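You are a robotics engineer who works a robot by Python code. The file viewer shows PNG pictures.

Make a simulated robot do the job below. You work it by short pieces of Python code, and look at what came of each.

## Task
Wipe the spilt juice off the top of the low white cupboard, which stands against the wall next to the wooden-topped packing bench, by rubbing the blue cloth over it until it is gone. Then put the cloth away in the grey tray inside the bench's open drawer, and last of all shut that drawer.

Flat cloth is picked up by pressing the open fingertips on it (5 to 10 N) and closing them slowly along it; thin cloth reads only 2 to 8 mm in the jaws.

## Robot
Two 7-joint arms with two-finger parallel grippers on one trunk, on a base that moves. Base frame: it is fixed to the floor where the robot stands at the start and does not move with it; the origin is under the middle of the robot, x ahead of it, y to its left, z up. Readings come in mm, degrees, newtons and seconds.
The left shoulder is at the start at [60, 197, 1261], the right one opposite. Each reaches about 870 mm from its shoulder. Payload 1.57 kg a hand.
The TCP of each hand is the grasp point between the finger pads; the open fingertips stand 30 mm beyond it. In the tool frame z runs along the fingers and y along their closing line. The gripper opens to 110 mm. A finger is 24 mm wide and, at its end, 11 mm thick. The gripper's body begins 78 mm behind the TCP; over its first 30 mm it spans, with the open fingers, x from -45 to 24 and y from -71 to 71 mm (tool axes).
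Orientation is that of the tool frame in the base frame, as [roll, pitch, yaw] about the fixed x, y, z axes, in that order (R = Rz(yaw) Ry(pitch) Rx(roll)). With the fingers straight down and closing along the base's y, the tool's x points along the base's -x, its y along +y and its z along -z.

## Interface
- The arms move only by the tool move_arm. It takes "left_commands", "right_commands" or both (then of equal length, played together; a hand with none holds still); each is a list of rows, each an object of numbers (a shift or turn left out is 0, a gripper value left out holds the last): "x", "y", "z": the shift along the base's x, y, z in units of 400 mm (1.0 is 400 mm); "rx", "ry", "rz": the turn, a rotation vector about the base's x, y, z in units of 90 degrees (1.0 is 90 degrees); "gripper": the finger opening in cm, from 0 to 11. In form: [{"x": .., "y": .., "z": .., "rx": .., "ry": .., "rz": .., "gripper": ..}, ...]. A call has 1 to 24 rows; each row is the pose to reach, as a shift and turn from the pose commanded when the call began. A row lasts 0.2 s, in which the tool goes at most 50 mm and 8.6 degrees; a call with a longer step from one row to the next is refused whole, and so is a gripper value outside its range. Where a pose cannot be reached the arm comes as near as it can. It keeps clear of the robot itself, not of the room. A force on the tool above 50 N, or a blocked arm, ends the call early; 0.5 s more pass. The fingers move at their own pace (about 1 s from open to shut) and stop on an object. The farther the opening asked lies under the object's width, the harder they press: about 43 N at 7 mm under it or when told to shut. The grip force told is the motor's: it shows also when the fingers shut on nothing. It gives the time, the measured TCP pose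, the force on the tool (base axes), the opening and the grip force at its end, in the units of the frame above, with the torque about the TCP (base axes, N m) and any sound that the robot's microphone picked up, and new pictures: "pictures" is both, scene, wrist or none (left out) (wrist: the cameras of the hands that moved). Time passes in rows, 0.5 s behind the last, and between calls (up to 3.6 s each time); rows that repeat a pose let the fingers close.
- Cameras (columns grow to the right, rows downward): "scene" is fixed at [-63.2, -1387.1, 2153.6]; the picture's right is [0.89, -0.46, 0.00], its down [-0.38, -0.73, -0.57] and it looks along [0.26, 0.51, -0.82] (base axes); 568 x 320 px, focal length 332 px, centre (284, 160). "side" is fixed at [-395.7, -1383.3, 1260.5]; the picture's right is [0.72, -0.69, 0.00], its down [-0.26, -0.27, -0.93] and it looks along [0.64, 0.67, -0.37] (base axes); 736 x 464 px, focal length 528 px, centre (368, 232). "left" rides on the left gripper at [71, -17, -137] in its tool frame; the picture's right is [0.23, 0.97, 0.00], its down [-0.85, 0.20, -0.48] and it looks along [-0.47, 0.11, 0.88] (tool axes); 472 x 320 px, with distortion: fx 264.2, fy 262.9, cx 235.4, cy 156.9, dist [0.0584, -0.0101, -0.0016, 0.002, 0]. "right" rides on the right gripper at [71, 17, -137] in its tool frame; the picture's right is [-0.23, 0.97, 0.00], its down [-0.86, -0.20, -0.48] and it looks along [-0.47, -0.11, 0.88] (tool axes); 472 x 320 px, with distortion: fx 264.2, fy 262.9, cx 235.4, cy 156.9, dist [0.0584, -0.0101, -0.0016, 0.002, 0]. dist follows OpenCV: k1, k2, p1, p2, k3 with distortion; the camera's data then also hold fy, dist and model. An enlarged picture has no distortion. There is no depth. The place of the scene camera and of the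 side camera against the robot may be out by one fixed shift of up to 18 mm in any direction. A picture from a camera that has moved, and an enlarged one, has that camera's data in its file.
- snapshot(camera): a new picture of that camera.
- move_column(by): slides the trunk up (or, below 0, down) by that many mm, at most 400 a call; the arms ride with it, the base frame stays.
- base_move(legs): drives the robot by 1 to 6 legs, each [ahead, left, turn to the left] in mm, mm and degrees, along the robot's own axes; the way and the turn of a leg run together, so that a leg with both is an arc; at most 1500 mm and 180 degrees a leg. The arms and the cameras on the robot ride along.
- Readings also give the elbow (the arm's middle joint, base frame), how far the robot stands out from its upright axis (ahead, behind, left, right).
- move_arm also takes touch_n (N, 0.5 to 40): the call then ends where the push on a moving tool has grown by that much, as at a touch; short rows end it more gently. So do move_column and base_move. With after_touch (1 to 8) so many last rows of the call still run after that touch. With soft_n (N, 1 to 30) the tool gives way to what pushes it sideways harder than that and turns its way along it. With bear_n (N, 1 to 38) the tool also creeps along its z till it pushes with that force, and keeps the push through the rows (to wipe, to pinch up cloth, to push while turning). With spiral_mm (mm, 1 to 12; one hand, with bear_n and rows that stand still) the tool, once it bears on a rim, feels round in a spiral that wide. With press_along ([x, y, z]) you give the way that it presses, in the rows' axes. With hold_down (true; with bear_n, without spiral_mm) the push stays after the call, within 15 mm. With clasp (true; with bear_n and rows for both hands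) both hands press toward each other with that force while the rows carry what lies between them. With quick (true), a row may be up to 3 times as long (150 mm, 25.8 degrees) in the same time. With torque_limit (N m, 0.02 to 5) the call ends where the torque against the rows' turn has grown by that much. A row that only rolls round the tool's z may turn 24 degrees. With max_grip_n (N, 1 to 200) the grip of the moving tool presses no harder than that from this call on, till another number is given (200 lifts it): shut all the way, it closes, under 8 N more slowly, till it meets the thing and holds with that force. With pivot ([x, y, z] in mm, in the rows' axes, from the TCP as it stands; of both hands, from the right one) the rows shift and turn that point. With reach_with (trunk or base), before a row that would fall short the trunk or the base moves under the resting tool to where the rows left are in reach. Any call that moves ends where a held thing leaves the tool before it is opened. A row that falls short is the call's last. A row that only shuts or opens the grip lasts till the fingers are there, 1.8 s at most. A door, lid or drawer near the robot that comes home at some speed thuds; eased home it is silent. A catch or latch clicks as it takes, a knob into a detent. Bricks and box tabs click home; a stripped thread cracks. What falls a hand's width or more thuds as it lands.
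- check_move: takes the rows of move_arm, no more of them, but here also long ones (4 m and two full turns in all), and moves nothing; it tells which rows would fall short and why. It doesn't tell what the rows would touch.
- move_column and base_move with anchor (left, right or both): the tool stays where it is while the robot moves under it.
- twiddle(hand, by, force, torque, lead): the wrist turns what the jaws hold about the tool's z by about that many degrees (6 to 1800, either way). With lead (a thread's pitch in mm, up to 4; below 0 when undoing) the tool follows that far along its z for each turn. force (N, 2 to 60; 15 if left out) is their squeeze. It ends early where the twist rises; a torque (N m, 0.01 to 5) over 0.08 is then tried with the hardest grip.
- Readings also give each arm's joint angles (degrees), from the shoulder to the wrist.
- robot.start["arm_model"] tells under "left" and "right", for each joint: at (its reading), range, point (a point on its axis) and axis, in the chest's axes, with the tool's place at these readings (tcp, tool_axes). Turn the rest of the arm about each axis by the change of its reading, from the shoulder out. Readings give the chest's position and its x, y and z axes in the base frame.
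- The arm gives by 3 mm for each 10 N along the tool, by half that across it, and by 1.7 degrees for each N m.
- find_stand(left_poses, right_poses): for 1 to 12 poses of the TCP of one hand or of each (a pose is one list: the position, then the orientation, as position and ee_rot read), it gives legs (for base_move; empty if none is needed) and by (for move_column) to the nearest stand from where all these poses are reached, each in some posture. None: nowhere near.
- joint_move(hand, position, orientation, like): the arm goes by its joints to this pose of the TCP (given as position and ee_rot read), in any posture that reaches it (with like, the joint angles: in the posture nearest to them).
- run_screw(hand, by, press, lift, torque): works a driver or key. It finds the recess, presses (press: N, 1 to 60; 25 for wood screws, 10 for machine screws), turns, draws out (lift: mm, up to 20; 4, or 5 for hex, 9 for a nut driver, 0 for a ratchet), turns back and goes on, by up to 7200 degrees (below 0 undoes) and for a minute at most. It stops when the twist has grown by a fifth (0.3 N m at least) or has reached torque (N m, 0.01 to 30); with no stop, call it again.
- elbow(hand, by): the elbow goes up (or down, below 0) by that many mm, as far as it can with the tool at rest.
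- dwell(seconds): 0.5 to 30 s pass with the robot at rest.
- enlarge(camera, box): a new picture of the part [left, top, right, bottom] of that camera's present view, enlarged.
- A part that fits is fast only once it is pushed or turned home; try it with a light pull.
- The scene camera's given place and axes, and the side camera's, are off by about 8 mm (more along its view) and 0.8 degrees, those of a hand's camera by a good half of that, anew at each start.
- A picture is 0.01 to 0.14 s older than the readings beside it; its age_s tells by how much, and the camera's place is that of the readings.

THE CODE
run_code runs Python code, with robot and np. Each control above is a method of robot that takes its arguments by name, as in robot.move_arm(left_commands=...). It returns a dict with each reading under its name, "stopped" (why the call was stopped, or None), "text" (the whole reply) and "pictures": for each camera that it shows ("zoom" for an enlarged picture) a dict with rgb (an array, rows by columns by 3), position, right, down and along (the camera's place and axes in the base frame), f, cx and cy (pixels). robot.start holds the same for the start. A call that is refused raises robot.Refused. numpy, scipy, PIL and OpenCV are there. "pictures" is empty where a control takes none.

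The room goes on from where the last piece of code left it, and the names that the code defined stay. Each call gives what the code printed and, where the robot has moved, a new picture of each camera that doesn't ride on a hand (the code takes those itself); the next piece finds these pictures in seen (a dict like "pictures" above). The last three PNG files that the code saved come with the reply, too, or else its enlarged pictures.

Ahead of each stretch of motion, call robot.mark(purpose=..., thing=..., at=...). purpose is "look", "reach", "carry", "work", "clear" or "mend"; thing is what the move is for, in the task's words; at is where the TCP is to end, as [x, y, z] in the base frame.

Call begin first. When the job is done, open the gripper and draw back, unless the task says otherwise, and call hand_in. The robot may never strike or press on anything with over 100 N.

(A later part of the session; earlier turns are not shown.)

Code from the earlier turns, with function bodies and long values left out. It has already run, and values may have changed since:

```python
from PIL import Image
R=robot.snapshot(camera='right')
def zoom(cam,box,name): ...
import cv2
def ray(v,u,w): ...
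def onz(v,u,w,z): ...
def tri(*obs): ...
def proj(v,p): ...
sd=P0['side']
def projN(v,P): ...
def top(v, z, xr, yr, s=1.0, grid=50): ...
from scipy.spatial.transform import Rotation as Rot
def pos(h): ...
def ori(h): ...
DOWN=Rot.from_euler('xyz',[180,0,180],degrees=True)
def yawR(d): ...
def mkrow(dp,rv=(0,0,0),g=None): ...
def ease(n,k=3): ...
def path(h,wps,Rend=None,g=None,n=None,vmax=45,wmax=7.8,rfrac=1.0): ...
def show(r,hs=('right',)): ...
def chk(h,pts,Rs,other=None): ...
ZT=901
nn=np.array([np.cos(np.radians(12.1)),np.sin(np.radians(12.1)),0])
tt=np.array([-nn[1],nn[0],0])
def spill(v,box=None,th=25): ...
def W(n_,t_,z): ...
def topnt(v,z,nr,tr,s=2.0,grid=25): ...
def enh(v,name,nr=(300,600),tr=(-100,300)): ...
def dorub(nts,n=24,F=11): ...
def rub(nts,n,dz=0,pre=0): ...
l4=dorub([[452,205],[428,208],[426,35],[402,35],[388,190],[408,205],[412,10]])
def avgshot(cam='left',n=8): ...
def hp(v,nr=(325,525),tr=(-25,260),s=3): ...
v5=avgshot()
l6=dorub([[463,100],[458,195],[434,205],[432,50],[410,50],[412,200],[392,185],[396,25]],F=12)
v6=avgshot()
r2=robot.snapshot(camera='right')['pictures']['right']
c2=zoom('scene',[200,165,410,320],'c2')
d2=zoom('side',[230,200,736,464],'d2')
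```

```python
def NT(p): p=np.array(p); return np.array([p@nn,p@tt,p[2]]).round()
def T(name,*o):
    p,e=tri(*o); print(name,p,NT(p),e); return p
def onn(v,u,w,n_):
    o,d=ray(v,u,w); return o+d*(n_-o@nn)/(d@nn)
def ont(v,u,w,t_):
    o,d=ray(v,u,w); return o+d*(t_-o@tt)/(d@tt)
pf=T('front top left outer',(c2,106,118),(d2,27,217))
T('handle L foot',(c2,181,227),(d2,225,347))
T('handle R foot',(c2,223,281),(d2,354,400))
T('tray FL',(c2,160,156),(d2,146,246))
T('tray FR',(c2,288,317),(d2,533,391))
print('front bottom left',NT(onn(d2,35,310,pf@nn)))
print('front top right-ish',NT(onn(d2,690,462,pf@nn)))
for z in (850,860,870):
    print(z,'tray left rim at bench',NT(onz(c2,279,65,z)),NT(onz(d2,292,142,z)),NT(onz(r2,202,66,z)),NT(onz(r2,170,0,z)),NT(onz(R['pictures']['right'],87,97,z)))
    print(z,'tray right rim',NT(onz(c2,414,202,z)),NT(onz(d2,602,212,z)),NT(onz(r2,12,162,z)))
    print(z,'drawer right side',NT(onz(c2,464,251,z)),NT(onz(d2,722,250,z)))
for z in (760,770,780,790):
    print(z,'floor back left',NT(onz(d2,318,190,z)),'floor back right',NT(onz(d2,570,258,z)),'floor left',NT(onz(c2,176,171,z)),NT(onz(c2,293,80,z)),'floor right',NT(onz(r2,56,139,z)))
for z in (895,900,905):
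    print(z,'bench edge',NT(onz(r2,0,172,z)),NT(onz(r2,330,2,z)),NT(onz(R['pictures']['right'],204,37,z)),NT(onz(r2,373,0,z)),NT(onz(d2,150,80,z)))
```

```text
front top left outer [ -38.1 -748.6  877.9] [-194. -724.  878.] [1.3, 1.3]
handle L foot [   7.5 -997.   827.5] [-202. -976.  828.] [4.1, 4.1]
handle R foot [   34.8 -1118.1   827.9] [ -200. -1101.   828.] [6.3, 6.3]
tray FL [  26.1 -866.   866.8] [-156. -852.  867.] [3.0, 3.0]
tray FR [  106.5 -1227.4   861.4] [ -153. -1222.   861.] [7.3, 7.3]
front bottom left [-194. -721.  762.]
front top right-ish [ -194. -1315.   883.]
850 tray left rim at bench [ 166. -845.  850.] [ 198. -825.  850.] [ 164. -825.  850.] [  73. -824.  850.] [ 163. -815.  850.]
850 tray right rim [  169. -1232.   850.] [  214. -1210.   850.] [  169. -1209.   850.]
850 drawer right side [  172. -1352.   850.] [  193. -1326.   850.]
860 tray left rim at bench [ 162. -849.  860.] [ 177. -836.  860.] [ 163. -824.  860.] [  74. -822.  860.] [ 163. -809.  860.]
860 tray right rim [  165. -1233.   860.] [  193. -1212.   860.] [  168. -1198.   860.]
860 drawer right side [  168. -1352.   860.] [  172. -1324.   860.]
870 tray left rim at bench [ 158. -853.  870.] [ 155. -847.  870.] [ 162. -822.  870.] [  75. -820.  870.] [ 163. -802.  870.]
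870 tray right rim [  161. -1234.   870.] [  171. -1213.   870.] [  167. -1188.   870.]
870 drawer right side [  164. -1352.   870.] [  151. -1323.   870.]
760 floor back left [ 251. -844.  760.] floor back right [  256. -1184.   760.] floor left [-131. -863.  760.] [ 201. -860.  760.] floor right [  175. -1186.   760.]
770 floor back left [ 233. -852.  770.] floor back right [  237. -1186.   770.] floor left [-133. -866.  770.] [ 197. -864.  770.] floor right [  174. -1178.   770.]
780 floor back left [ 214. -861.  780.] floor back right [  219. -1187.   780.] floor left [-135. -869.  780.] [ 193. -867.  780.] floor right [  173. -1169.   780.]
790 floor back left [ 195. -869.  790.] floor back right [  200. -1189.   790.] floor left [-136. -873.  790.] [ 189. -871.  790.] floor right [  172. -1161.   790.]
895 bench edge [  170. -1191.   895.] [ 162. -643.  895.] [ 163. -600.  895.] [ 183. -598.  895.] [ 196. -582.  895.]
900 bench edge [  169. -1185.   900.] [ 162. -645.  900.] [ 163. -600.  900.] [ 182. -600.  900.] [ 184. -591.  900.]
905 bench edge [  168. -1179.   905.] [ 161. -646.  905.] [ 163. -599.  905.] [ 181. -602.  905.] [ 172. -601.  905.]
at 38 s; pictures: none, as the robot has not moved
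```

```python
def ony(v,u,w,y):
    o,d=ray(v,u,w); return o+d*(y-o[1])/d[1]
for nm,p0_,p1_ in (('upper',(163,178),(206,195)),('mid',(192,205),(236,225)),('low',(222,280),(262,305))):
    print(nm,[ (ony(sd,*p0_,y).round(), (ony(sd,*p1_,y-201)-[11,-201,0]).round()) for y in (-100,-150,-200)])
print('rear',[(ony(sd,22,280,y-201)-[11,-201,0]).round() for y in (0,100,150)])
end=np.array([450,-30,1170.])
rows=path('left',[(395,85,1020),end],yawR(13),vmax=40)
t=robot.check_move(left_commands=rows)['text']; print(len(rows),t)
if 'every row' in t:
    robot.mark(purpose='carry',thing='blue cloth',at=[round(float(v)) for v in end])
    r=robot.move_arm(left_commands=rows,pictures='wrist'); show(r,('left',))
    v7=avgshot()
    Image.fromarray(v7['rgb']).resize((944,640),Image.LANCZOS).save('l.png')
    Image.fromarray(hp(v7,nr=(325,600),tr=(-150,270),s=2)).save('h.png')
    zoom('side',[170,20,400,190],'b1')
```

```text
upper [(array([ 116., -100.,  896.]), array([ 117., -100.,  895.])), (array([  96., -150.,  910.]), array([  93., -150.,  912.])), (array([  76., -200.,  924.]), array([  69., -200.,  929.]))]
mid [(array([ 183., -100.,  809.]), array([ 184., -100.,  804.])), (array([ 160., -150.,  826.]), array([ 157., -150.,  825.])), (array([ 138., -200.,  844.]), array([ 130., -200.,  846.]))]
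low [(array([ 243., -100.,  565.]), array([ 237., -100.,  564.])), (array([ 218., -150.,  592.]), array([ 207., -150.,  596.])), (array([ 193., -200.,  620.]), array([ 178., -200.,  628.]))]
rear [array([-252.,    0.,  772.]), array([-239.,  100.,  731.]), array([-233.,  150.,  710.])]
10 every row is in reach
t 40.3 stopped None
left [449.8, -34.7, 1163.4] [-179.8, -0.3, -166.9] F [0.4, -0.8, -1.0] M [-0.04, -0.03, 0.02] w 8.6 gf 36.9 q [-0.7, 13.0, 3.8, 111.9, -0.6, 55.3, 17.9] elb [171.6, -9.4, 1554.8]
left joints allow a turn about the tool's z of [200.0, -160.0]
b1 (464, 736, 3) {'position': array([ -395.7, -1383.3,  1260.5]), 'right': array([ 0.72, -0.69,  0.  ]), 'down': array([-0.26, -0.27, -0.93]), 'along': array([ 0.64,  0.67, -0.37]), 'f': 1442.1, 'cx': 594.5, 'cy': 578.6, 'age_s': 0.094}
at 43 s; pictures: scene, side, l.png, h.png, b1.png
```

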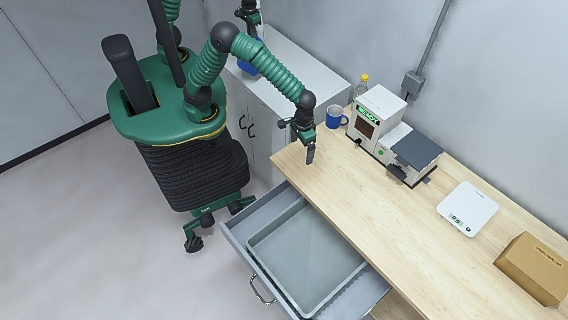

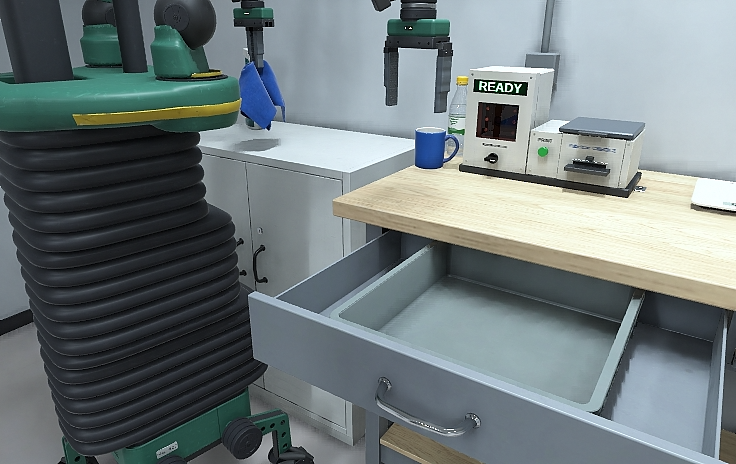

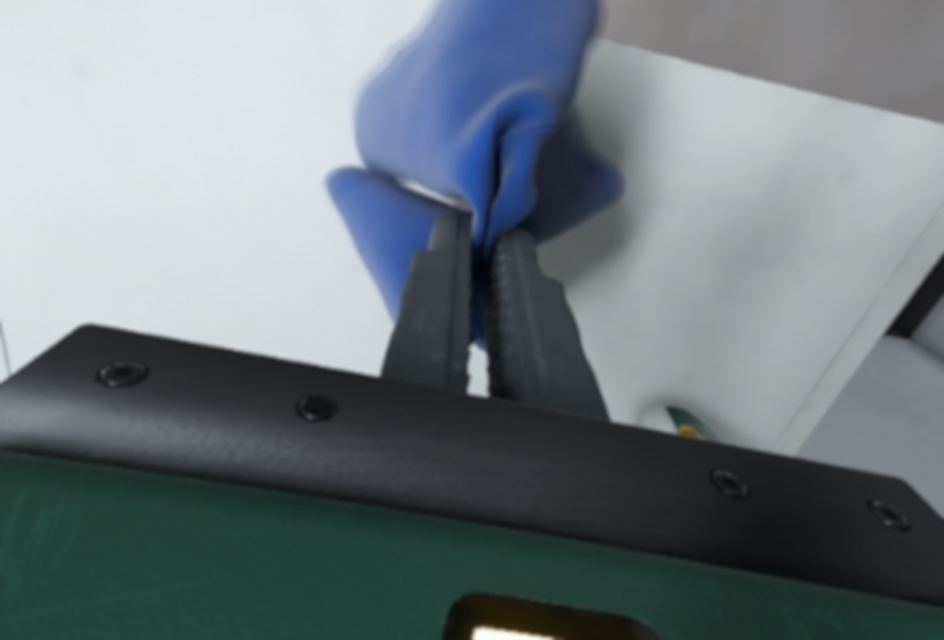

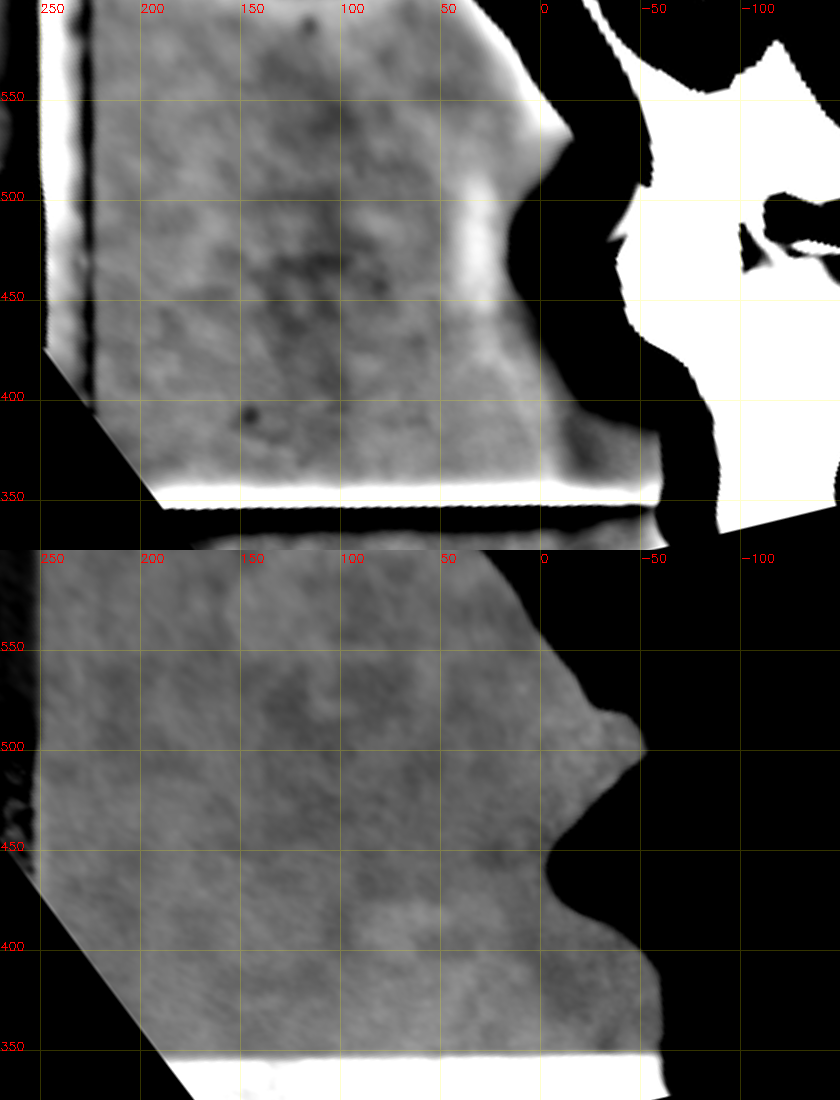

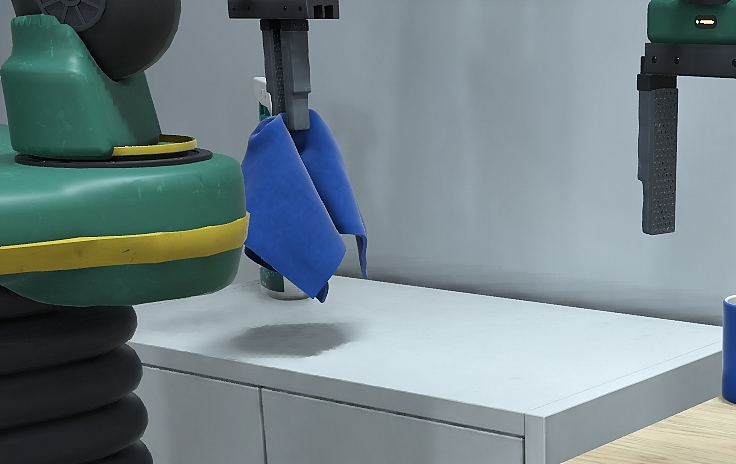

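```python
drop=W(35,-1020,812)
robot.mark(purpose='carry',thing='blue cloth',at=[round(float(v)) for v in drop])
r=robot.base_move(legs=[[-125,-150,0],[64,-99,-73]]); show(r,('left','right')); print(r['robot x, y, heading'],NT(pos('left')))
l8=robot.snapshot(camera='left')['pictures']['left']
Image.fromarray(l8['rgb']).resize((944,640),Image.LANCZOS).save('l.png')
zoom('side',[150,90,430,220],'b1')
zoom('scene',[190,0,370,140],'a1')
```

```text
t 47.8 stopped None
left [168.5, -831.4, 1163.9] [-179.7, -0.2, 119.9] F [0.8, -0.7, -0.9] M [-0.01, -0.02, 0.19] w 8.0 gf 34.8 q [-0.5, 13.1, 3.8, 111.9, -0.4, 55.2, 17.3] elb [111.1, -561.4, 1556.8]
right [-521.5, -940.1, 1132.9] [179.9, -0.2, 107.2] F [-0.6, -0.2, 0.0] M [-0.01, -0.01, 0.01] w 110.0 gf 0.1 q [44.1, 23.5, -6.9, 102.9, 3.5, 53.9, -52.5] elb [-370.9, -712.9, 1532.6]
[-120.4, -464.1, -72.8] [ -10. -848. 1164.]
b1 (464, 736, 3) {'position': array([ -395.7, -1383.3,  1260.5]), 'right': array([ 0.72, -0.69,  0.  ]), 'down': array([-0.26, -0.27, -0.93]), 'along': array([ 0.64,  0.67, -0.37]), 'f': 1388.8, 'cx': 573.0, 'cy': 434.4, 'age_s': 0.102}
a1 (320, 568, 3) {'position': array([  -63.2, -1387.1,  2153.6]), 'right': array([ 0.89, -0.46,  0.  ]), 'down': array([-0.38, -0.73, -0.57]), 'along': array([ 0.26,  0.51, -0.82]), 'f': 757.6, 'cx': 293.1, 'cy': 365.7, 'age_s': 0.079}
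at 49 s; pictures: scene, side, l.png, b1.png, a1.png
```

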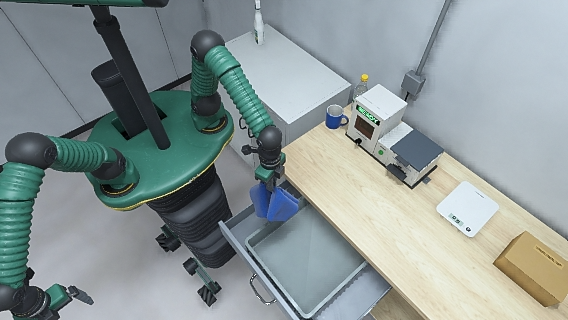

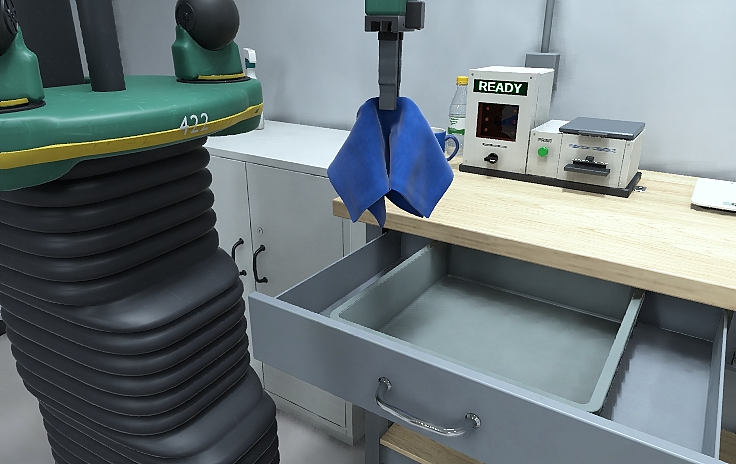

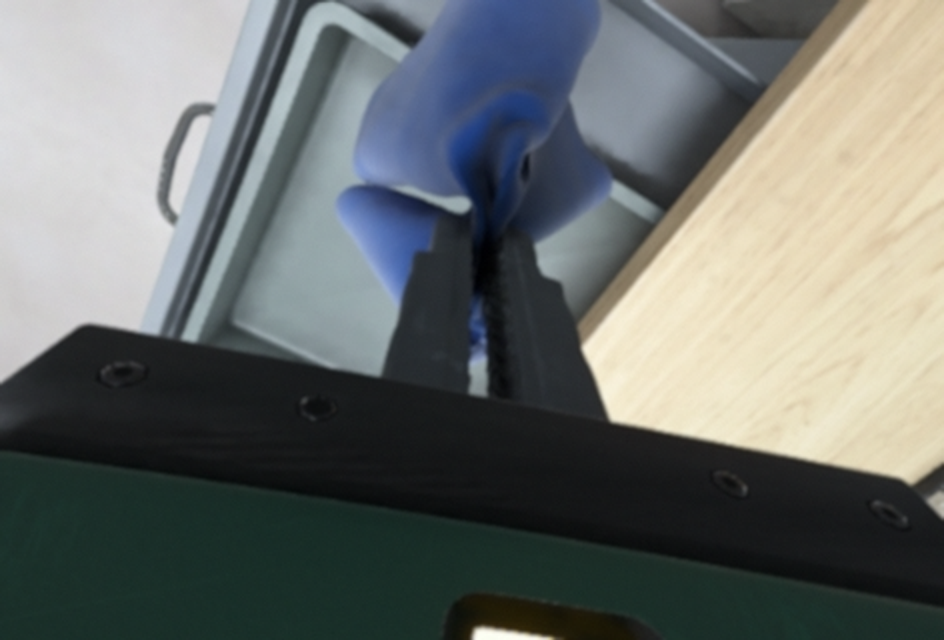

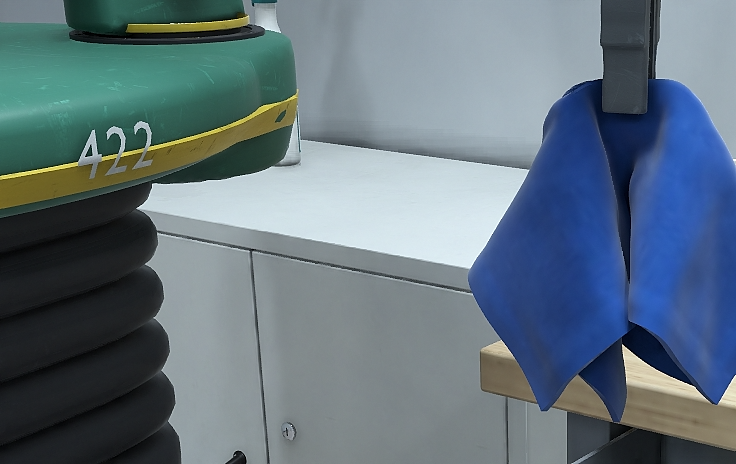

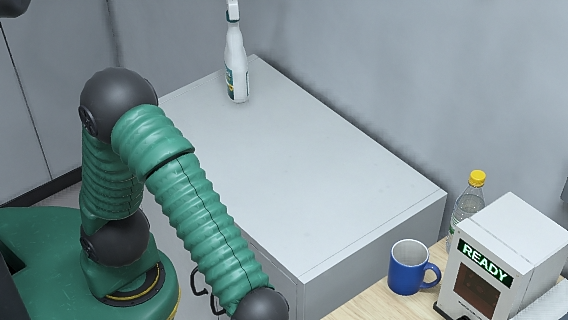

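```python
T('tray FL',(c2,160,156),(d2,146,246),(l8,159,1.5))
T('tray floor FL',(c2,176,171),(l8,175,19))
for z in (745,755,765): print(z,'floor FL',NT(onz(l8,175,19,z)),'floor FR',NT(onz(l8,115,162,z)))
for z in (835,845,855): print(z,'rim FL',NT(onz(l8,159,1.5,z)),'rim left',NT(onz(l8,331,106,z)),'rim front',NT(onz(l8,92,168,z)))
for z in (860,870): print(z,'front outer top',NT(onz(l8,124,0,z)),NT(onz(l8,70,165,z)))
for z in (810,820): print(z,'handle',NT(onz(l8,96,55,z)),NT(onz(l8,81,101,z)),NT(onz(l8,82,78,z)))
print('bench edge',NT(onz(l8,436,0,900)),NT(onz(l8,293,172,900)))
drop=W(30,-1020,815)
rows=path('left',[W(22,-1000,1115),W(30,-1020,1040),drop],yawR(-70),vmax=34)
print(len(rows),robot.check_move(left_commands=rows)['text'])
```

```text
tray FL [  29.6 -853.3  855. ] [-150. -841.  855.] [9.6, 5.5, 9.0]
tray floor FL [  47.5 -864.8  750. ] [-135. -856.  750.] [6.1, 6.1]
745 floor FL [-141. -853.  745.] floor FR [ -136. -1204.   745.]
755 floor FL [-139. -851.  755.] floor FR [ -134. -1197.   755.]
765 floor FL [-137. -850.  765.] floor FR [ -133. -1189.   765.]
835 rim FL [-156. -834.  835.] rim left [ 172. -823.  835.] rim front [ -156. -1174.   835.]
845 rim FL [-153. -833.  845.] rim left [ 168. -822.  845.] rim front [ -154. -1166.   845.]
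855 rim FL [-151. -832.  855.] rim left [ 163. -822.  855.] rim front [ -151. -1157.   855.]
860 front outer top [-192. -855.  860.] [ -187. -1168.   860.]
870 front outer top [-189. -854.  870.] [ -184. -1159.   870.]
810 handle [-222. -966.  810.] [ -222. -1061.   810.] [ -232. -1018.   810.]
820 handle [-219. -963.  820.] [ -219. -1055.   820.] [ -228. -1013.   820.]
bench edge [ 161. -648.  900.] [ 165. -945.  900.]
16 every row is in reach
at 51 s; pictures: scene, side
```

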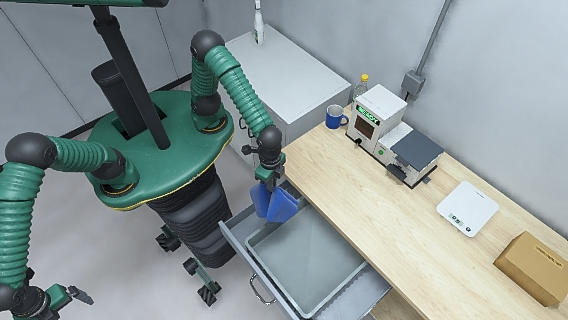

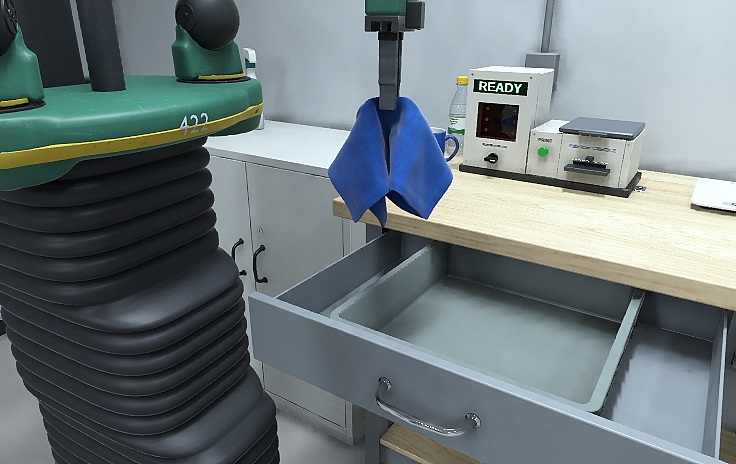

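```python
robot.mark(purpose='carry',thing='blue cloth',at=[round(float(v)) for v in drop])
r=robot.move_arm(left_commands=rows,pictures='wrist'); show(r,('left',)); print(NT(pos('left')))
l9=r['pictures']['left']
Image.fromarray(l9['rgb']).resize((944,640),Image.LANCZOS).save('l.png')
zoom('scene',[200,165,410,320],'c3')
zoom('side',[230,200,736,464],'d3')
```

```text
t 54.7 stopped None
left [244.2, -993.2, 814.6] [-179.8, -0.2, 110.2] F [0.5, 0.0, 1.4] M [0.01, 0.01, 0.18] w 8.0 gf 35.5 q [1.2, 84.1, 3.0, 52.1, -4.0, 43.9, 5.0] elb [179.0, -759.5, 1259.8]
left joints allow a turn about the tool's z of [200.0, -190.0]
[   31. -1022.   815.]
c3 (320, 568, 3) {'position': array([  -63.2, -1387.1,  2153.6]), 'right': array([ 0.89, -0.46,  0.  ]), 'down': array([-0.38, -0.73, -0.57]), 'along': array([ 0.26,  0.51, -0.82]), 'f': 684.3, 'cx': 240.6, 'cy': -10.3, 'age_s': 0.104}
d3 (464, 736, 3) {'position': array([ -395.7, -1383.3,  1260.5]), 'right': array([ 0.72, -0.69,  0.  ]), 'down': array([-0.26, -0.27, -0.93]), 'along': array([ 0.64,  0.67, -0.37]), 'f': 768.5, 'cx': 200.7, 'cy': 126.5, 'age_s': 0.099}
at 55 s; pictures: scene, side, l.png, c3.png, d3.png
```

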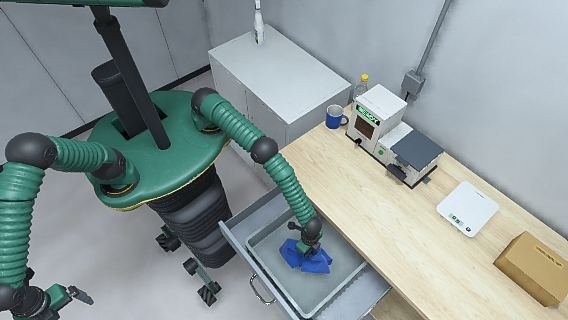

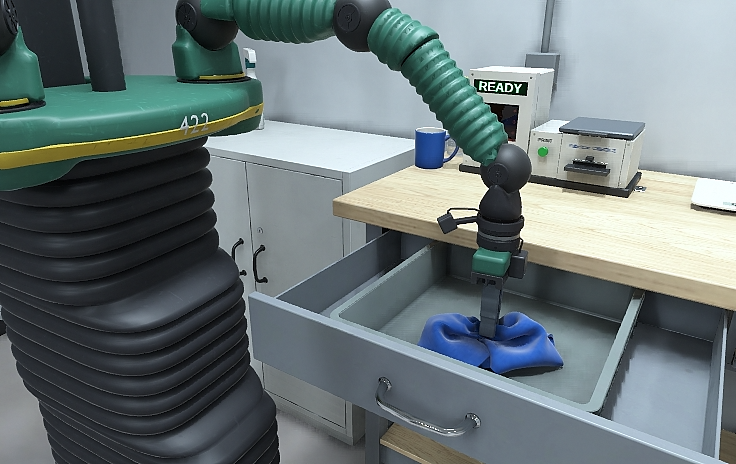

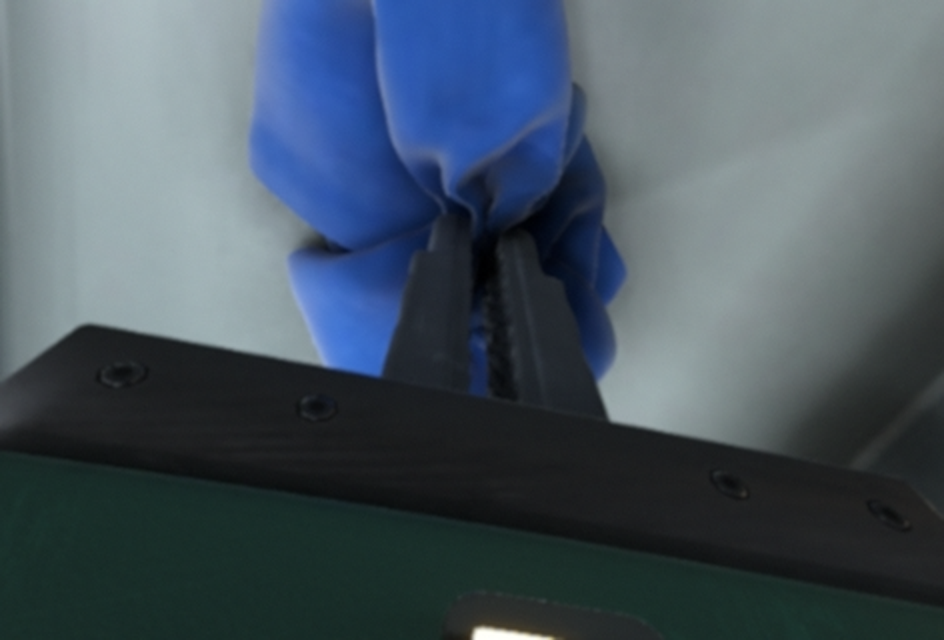

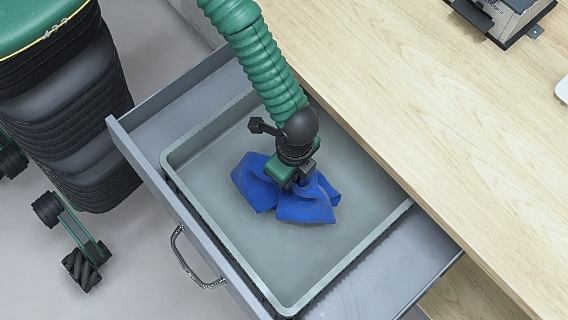

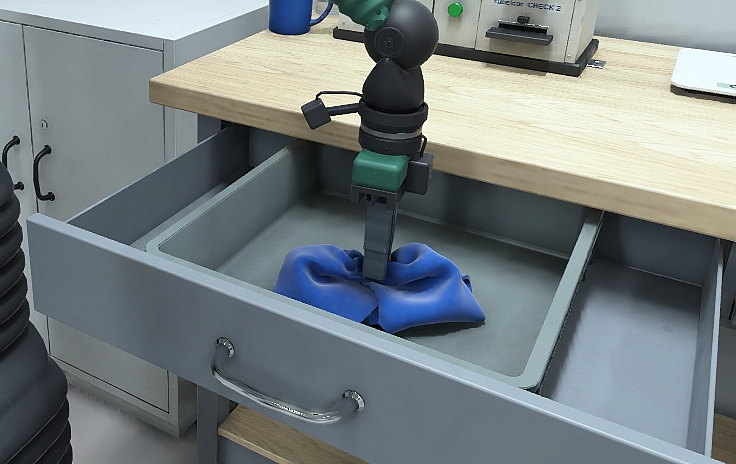

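```python
r0=R['pictures']['right']
print('leg foot',NT(onz(r0,222.5,37.5,0)),NT(onz(r0,227,52,0)))
for t_ in (-620,-640,-660): print('leg edge',NT(ont(sd,366,440,t_)),NT(ont(sd,366,230,t_)))
print('top underside',NT(onn(d2,150,80,170)),NT(onn(d2,150,102,170)))
def pushR(yaw_rel,tilt):  # fingers lean forward along the yaw direction, camera below/behind
    return Rot.from_euler('z',12.1+yaw_rel,degrees=True)*Rot.from_euler('y',-tilt,degrees=True)*DOWN
for yr,tl,t_ in ((-25,55,-880),(-30,55,-880),(-30,58,-870),(-35,60,-885),(-25,55,-850)):
    Rp=pushR(yr,tl); f=Rp.apply([0,0,1])
    s=W(-225,t_,800)-30*f; e=W(200,t_,800)-30*f
    Rm=ori('left')*Rot.from_rotvec((ori('left').inv()*Rp).as_rotvec()*0.7)
    print(yr,tl,t_,NT(f*100),round((Rp*ori('left').inv()).magnitude()*57.3),chk('left',[W(25,-1015,930),W(-250,t_,950),s,e],[ori('left'),Rm,Rp,Rp]))
```

```text
leg foot [ 220. -643.    0.] [ 280. -651.    0.]
leg edge [ 266. -620.  185.] [ 268. -620.  809.]
leg edge [ 237. -640.  218.] [ 239. -640.  823.]
leg edge [ 208. -660.  251.] [ 210. -660.  837.]
top underside [ 170. -602.  906.] [ 170. -601.  871.]
-25 55 -880 [ 74. -35. -57.] 78 left hand would fall short: row 3 (row 3: the arm would meet the robot's body; short by 31.0 mm and 6.0 degrees; another posture of the arm reaches the last pose; with reach_with the robot looks for a place from which the rows are in reach)
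-30 55 -880 [ 71. -41. -57.] 74 left hand would fall short: row 3 (row 3: the arm would meet the robot's body; short by 22.0 mm and 4.0 degrees; another posture of the arm reaches the last pose; with reach_with the robot looks for a place from which the rows are in reach)
-30 58 -870 [ 73. -42. -53.] 77 left hand would fall short: row 3 (row 3: the arm would meet the robot's body; short by 22.0 mm and 4.0 degrees; another posture of the arm reaches the last pose; with reach_with the robot looks for a place from which the rows are in reach)
-35 60 -885 [ 71. -50. -50.] 75 left hand would fall short: row 3 (row 3: the arm would meet the robot's body; short by 22.0 mm and 4.0 degrees; another posture of the arm reaches the last pose; with reach_with the robot looks for a place from which the rows are in reach)
-25 55 -850 [ 74. -35. -57.] 78 left hand would fall short: row 3 (row 3: the arm would meet the robot's body; short by 22.0 mm and 4.0 degrees; another posture of the arm reaches the last pose; with reach_with the robot looks for a place from which the rows are in reach)
at 55 s; pictures: scene, side
```

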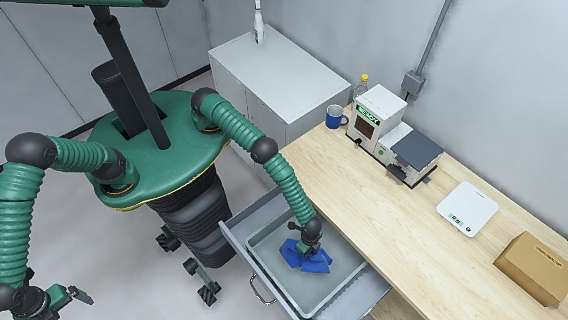

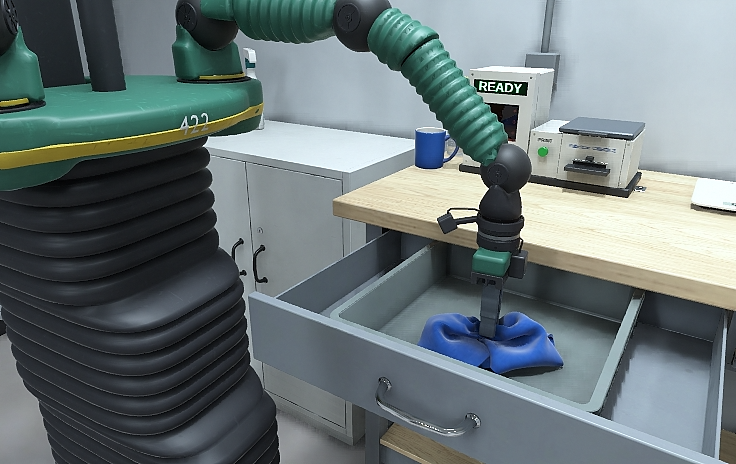

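```python
for yr,tl,t_ in ((-30,30,-890),(-30,35,-890),(-30,40,-890),(-30,45,-890),(-40,40,-900),(-40,45,-900)):
    Rp=pushR(yr,tl); f=Rp.apply([0,0,1]); Re=pushR(-30,62); fe=Re.apply([0,0,1])
    s=W(-228,t_,810)-30*f; e=W(220,t_,795)-30*fe
    Rm=ori('left')*Rot.from_rotvec((ori('left').inv()*Rp).as_rotvec()*0.7)
    print(yr,tl,t_,NT(f*100),round((Rp*ori('left').inv()).magnitude()*57.3),chk('left',[W(25,-1015,930),W(-250,t_,950),s,e],[ori('left'),Rm,Rp,Re]))
```

```text
-30 30 -890 [ 43. -25. -87.] 60 every row is in reach
-30 35 -890 [ 50. -29. -82.] 62 every row is in reach
-30 40 -890 [ 56. -32. -77.] 65 every row is in reach
-30 45 -890 [ 61. -35. -71.] 68 every row is in reach
-40 40 -900 [ 49. -41. -77.] 57 every row is in reach
-40 45 -900 [ 54. -45. -71.] 61 every row is in reach
at 55 s; pictures: scene, side
```

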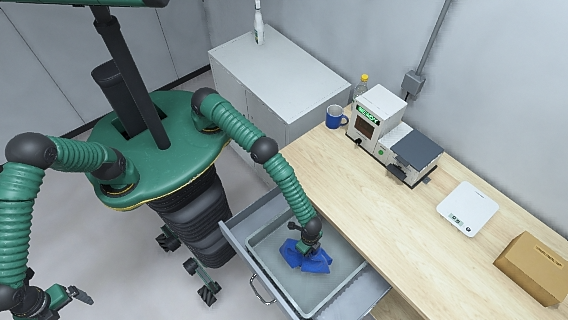

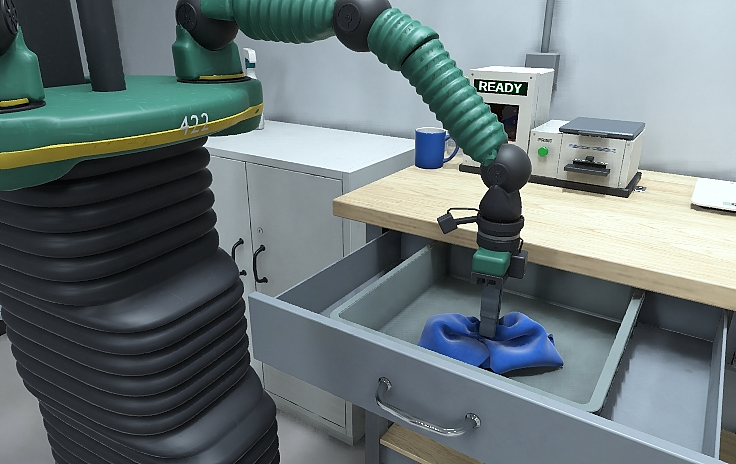

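```python
end=W(0,-1005,935)
rows=[mkrow((0,0,0),g=2.8),mkrow((0,0,2),g=4.8)]+path('left',[W(28,-1020,870),end],yawR(-64),vmax=36)
for q in rows[2:]: q['gripper']=5.5
t=robot.check_move(left_commands=rows)['text']; print(len(rows),t)
robot.mark(purpose='clear',thing='blue cloth',at=[round(float(v)) for v in end])
r=robot.move_arm(left_commands=rows,pictures='wrist'); show(r,('left',)); print(NT(pos('left')))
l10=r['pictures']['left']
Image.fromarray(l10['rgb']).resize((944,640),Image.LANCZOS).save('l.png')
c3=zoom('scene',[200,165,410,320],'c3')
d3=zoom('side',[230,200,736,464],'d3')
```

```text
8 every row is in reach
t 57.1 stopped None
left [209.0, -981.0, 934.0] [179.8, 0.2, 116.1] F [0.4, 0.2, -0.5] M [-0.02, 0.01, 0.03] w 55.6 gf 0.0 q [-2.7, 61.9, 1.4, 74.2, -2.0, 43.7, 13.7] elb [155.2, -745.0, 1378.0]
left joints allow a turn about the tool's z of [220.0, -180.0]
[   -1. -1003.   934.]
c3 (320, 568, 3) {'position': array([  -63.2, -1387.1,  2153.6]), 'right': array([ 0.89, -0.46,  0.  ]), 'down': array([-0.38, -0.73, -0.57]), 'along': array([ 0.26,  0.51, -0.82]), 'f': 684.3, 'cx': 240.6, 'cy': -10.3, 'age_s': 0.098}
d3 (464, 736, 3) {'position': array([ -395.7, -1383.3,  1260.5]), 'right': array([ 0.72, -0.69,  0.  ]), 'down': array([-0.26, -0.27, -0.93]), 'along': array([ 0.64,  0.67, -0.37]), 'f': 768.5, 'cx': 200.7, 'cy': 126.5, 'age_s': 0.092}
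at 57 s; pictures: scene, side, l.png, c3.png, d3.png
```

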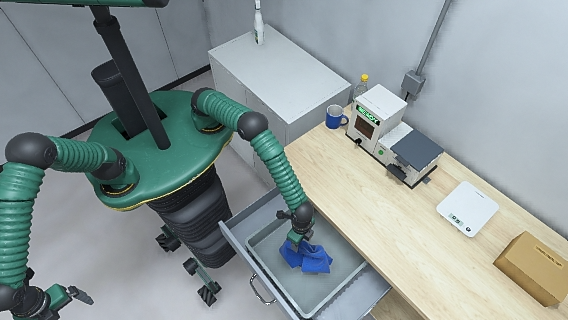

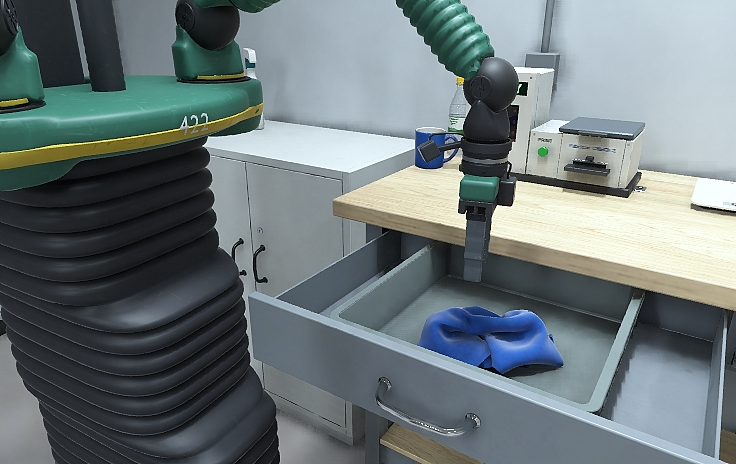

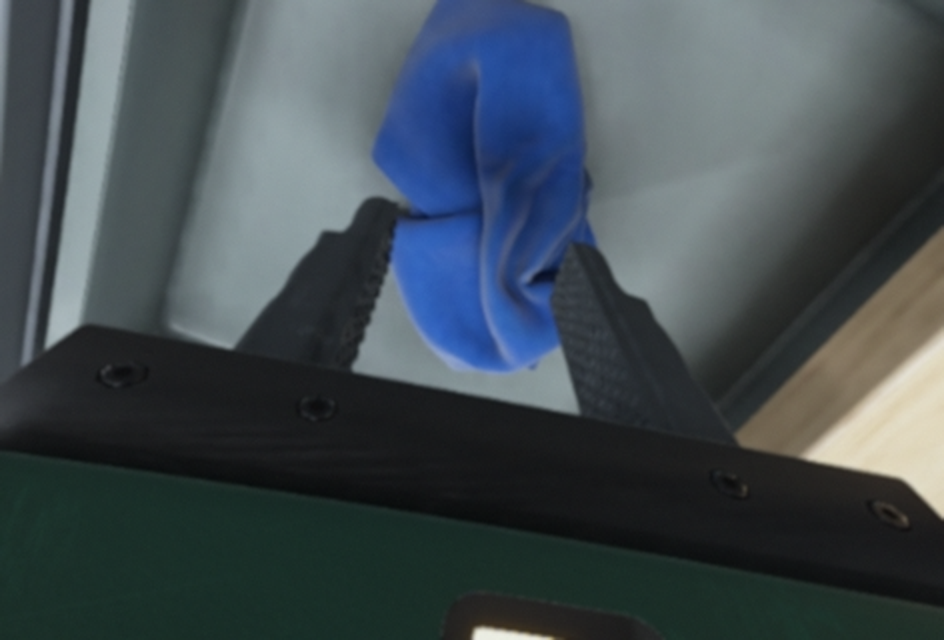

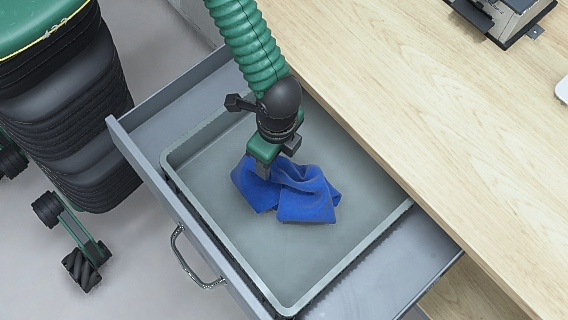

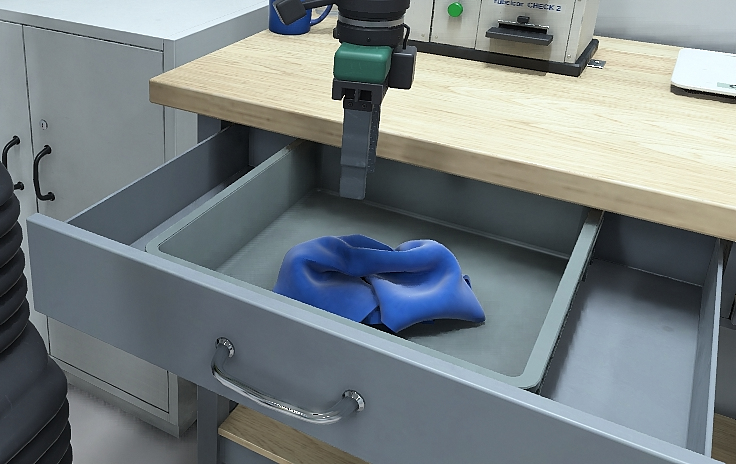

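```python
for n_ in (10,30,60): print(NT(onn(d3,420,240,n_)),NT(onn(d3,325,237,n_)))
a2=zoom('scene',[200,20,300,90],'a2')
vs=[robot.enlarge(camera='scene',box=[200,20,300,90])['pictures']['zoom'] for _ in range(5)]
v=dict(vs[0]); v['f32']=np.mean([x['rgb'].astype(np.float32) for x in vs],0)
Image.fromarray(hp(v,nr=(325,600),tr=(-200,270),s=1.5)).save('h.png')
```

```text
[   10. -1070.   866.] [  10. -966.  836.]
[   30. -1064.   855.] [  30. -958.  824.]
[   60. -1055.   837.] [  60. -944.  805.]
a2 (320, 568, 3) {'position': array([  -63.2, -1387.1,  2153.6]), 'right': array([ 0.89, -0.46,  0.  ]), 'down': array([-0.38, -0.73, -0.57]), 'along': array([ 0.26,  0.51, -0.82]), 'f': 1515.2, 'cx': 439.4, 'cy': 640.0, 'age_s': 0.098}
at 57 s; pictures: a2.png, h.png
```

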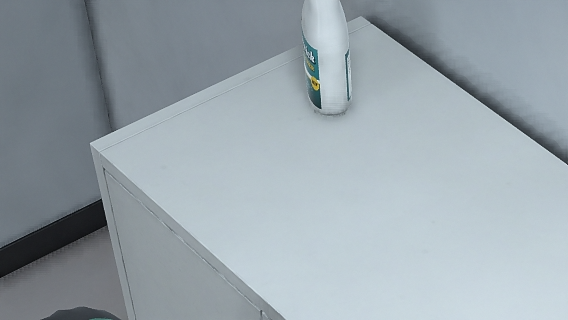

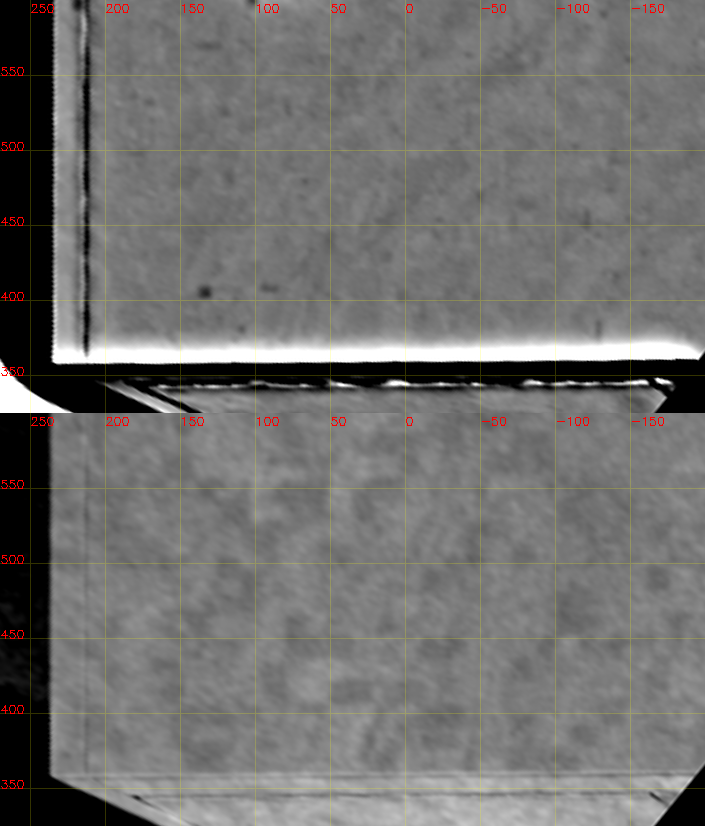

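```python
im1=cv2.resize(l10['rgb'],None,fx=2,fy=2,interpolation=cv2.INTER_CUBIC)
c4=zoom('scene',[270,225,350,285],'c4'); im2=c4['rgb'].copy()
for n_ in (0,20,40,60,80):
    p=onn(d3,420,240,n_); print(NT(p))
    q=proj(l10,p+[-5,5,-7])*2; cv2.circle(im1,(int(q[0]),int(q[1])),3,(255,0,0),-1); cv2.putText(im1,str(n_),(int(q[0]),int(q[1])-6),0,0.45,(255,255,0),1)
    q=proj(c4,p+[0,-12,0]); cv2.circle(im2,(int(q[0]),int(q[1])),3,(255,0,0),-1); cv2.putText(im2,str(n_),(int(q[0]),int(q[1])-6),0,0.45,(255,255,0),1)
Image.fromarray(im1).save('l.png'); Image.fromarray(im2).save('c4.png')
d4=zoom('side',[400,240,600,390],'d4')
print('tip',proj(d4,pos('left')-[0,0,30]))
```

```text
c4 (320, 568, 3) {'position': array([  -63.2, -1387.1,  2153.6]), 'right': array([ 0.89, -0.46,  0.  ]), 'down': array([-0.38, -0.73, -0.57]), 'along': array([ 0.26,  0.51, -0.82]), 'f': 1767.8, 'cx': 145.3, 'cy': -346.7, 'age_s': 0.098}
[    0. -1073.   872.]
[   20. -1067.   860.]
[   40. -1061.   849.]
[   60. -1055.   837.]
[   80. -1050.   826.]
d4 (464, 736, 3) {'position': array([ -395.7, -1383.3,  1260.5]), 'right': array([ 0.72, -0.69,  0.  ]), 'down': array([-0.26, -0.27, -0.93]), 'along': array([ 0.64,  0.67, -0.37]), 'f': 1634.4, 'cx': -40.3, 'cy': -24.7, 'age_s': 0.092}
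tip [291.1  118.24]
at 57 s; pictures: l.png, c4.png, d4.png
```

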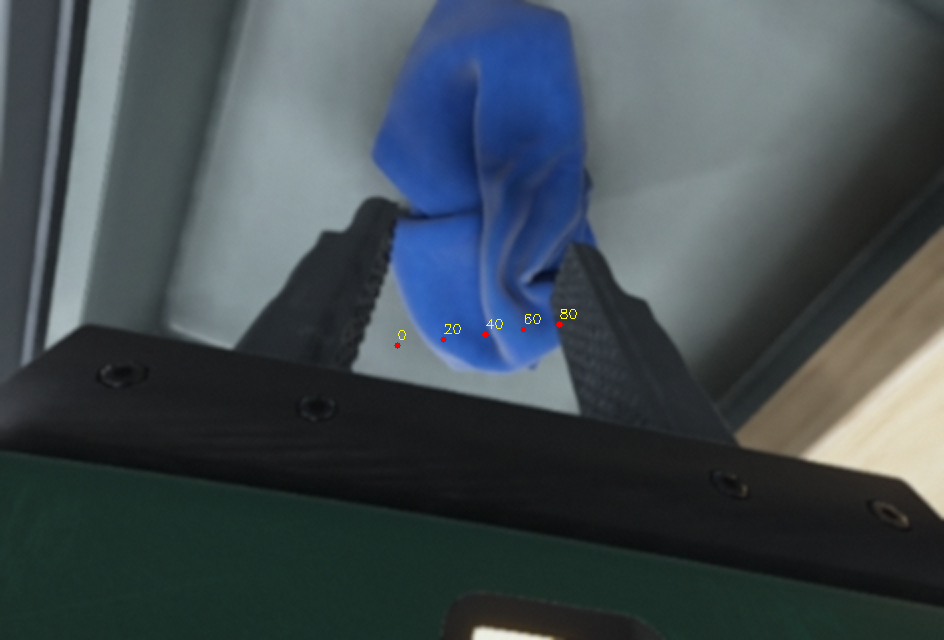

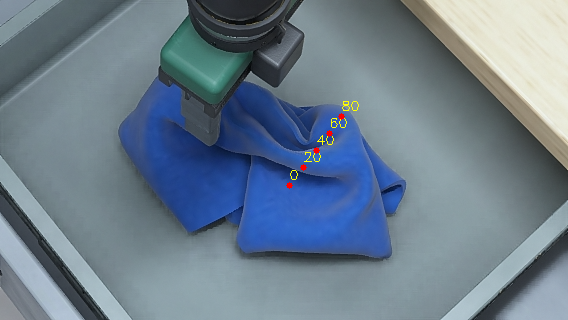

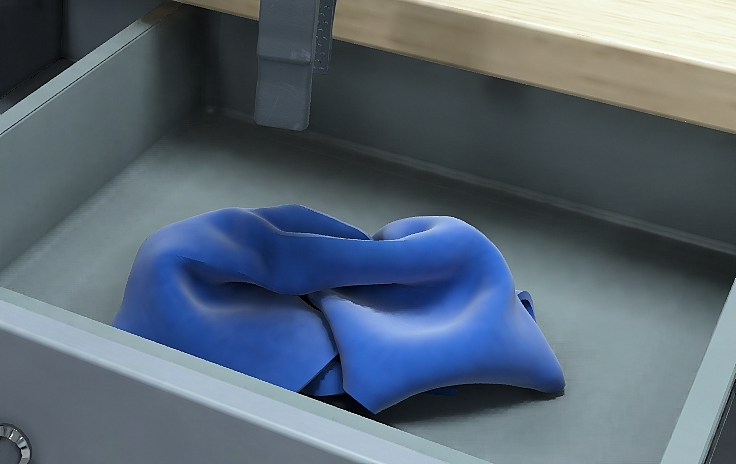

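```python
Rp=pushR(-30,42); f=Rp.apply([0,0,1]); s=W(-224,-890,802)-30*f
rows=path('left',[W(-165,-928,945),W(-240,-892,908),s],Rp,g=0,vmax=38,rfrac=0.9)
p0=pos('left');R0=ori('left')
for q in rows:
    Rq=Rot.from_rotvec(np.array([q['rx'],q['ry'],q['rz']])*90,degrees=True)*R0
    print(NT(p0+np.array([q['x'],q['y'],q['z']])*400+Rq.apply([0,0,30])),end=' ')
t=robot.check_move(left_commands=rows)['text']; print(len(rows),t)
if 'every row' in t:
    robot.mark(purpose='reach',thing='drawer',at=[round(float(v)) for v in s])
    r=robot.move_arm(left_commands=rows,pictures='wrist'); show(r,('left',)); print(NT(pos('left')))
    l11=r['pictures']['left']
    Image.fromarray(l11['rgb']).resize((944,640),Image.LANCZOS).save('l.png')
```

```text
[ -11. -999.  906.] [ -32. -990.  909.] [ -63. -977.  913.] [ -94. -964.  915.] [-125. -950.  917.] [-155. -936.  918.] [-186. -923.  913.] [-214. -910.  899.] [-225. -899.  872.] [-224. -893.  838.] [-224. -891.  814.] [-224. -890.  802.] 12 every row is in reach
t 62.9 stopped None
left [-52.1, -913.3, 824.9] [179.9, 42.0, 162.0] F [-0.7, -0.2, 0.0] M [-0.01, 0.01, 0.0] w 0.0 gf 33.4 q [-25.6, 95.9, 47.4, 67.8, -99.8, 85.5, 155.1] elb [11.0, -763.5, 1206.6]
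left joints allow a turn about the tool's z of [30.0, -20.0]
[-242. -882.  825.]
at 63 s; pictures: scene, side, l.png
```

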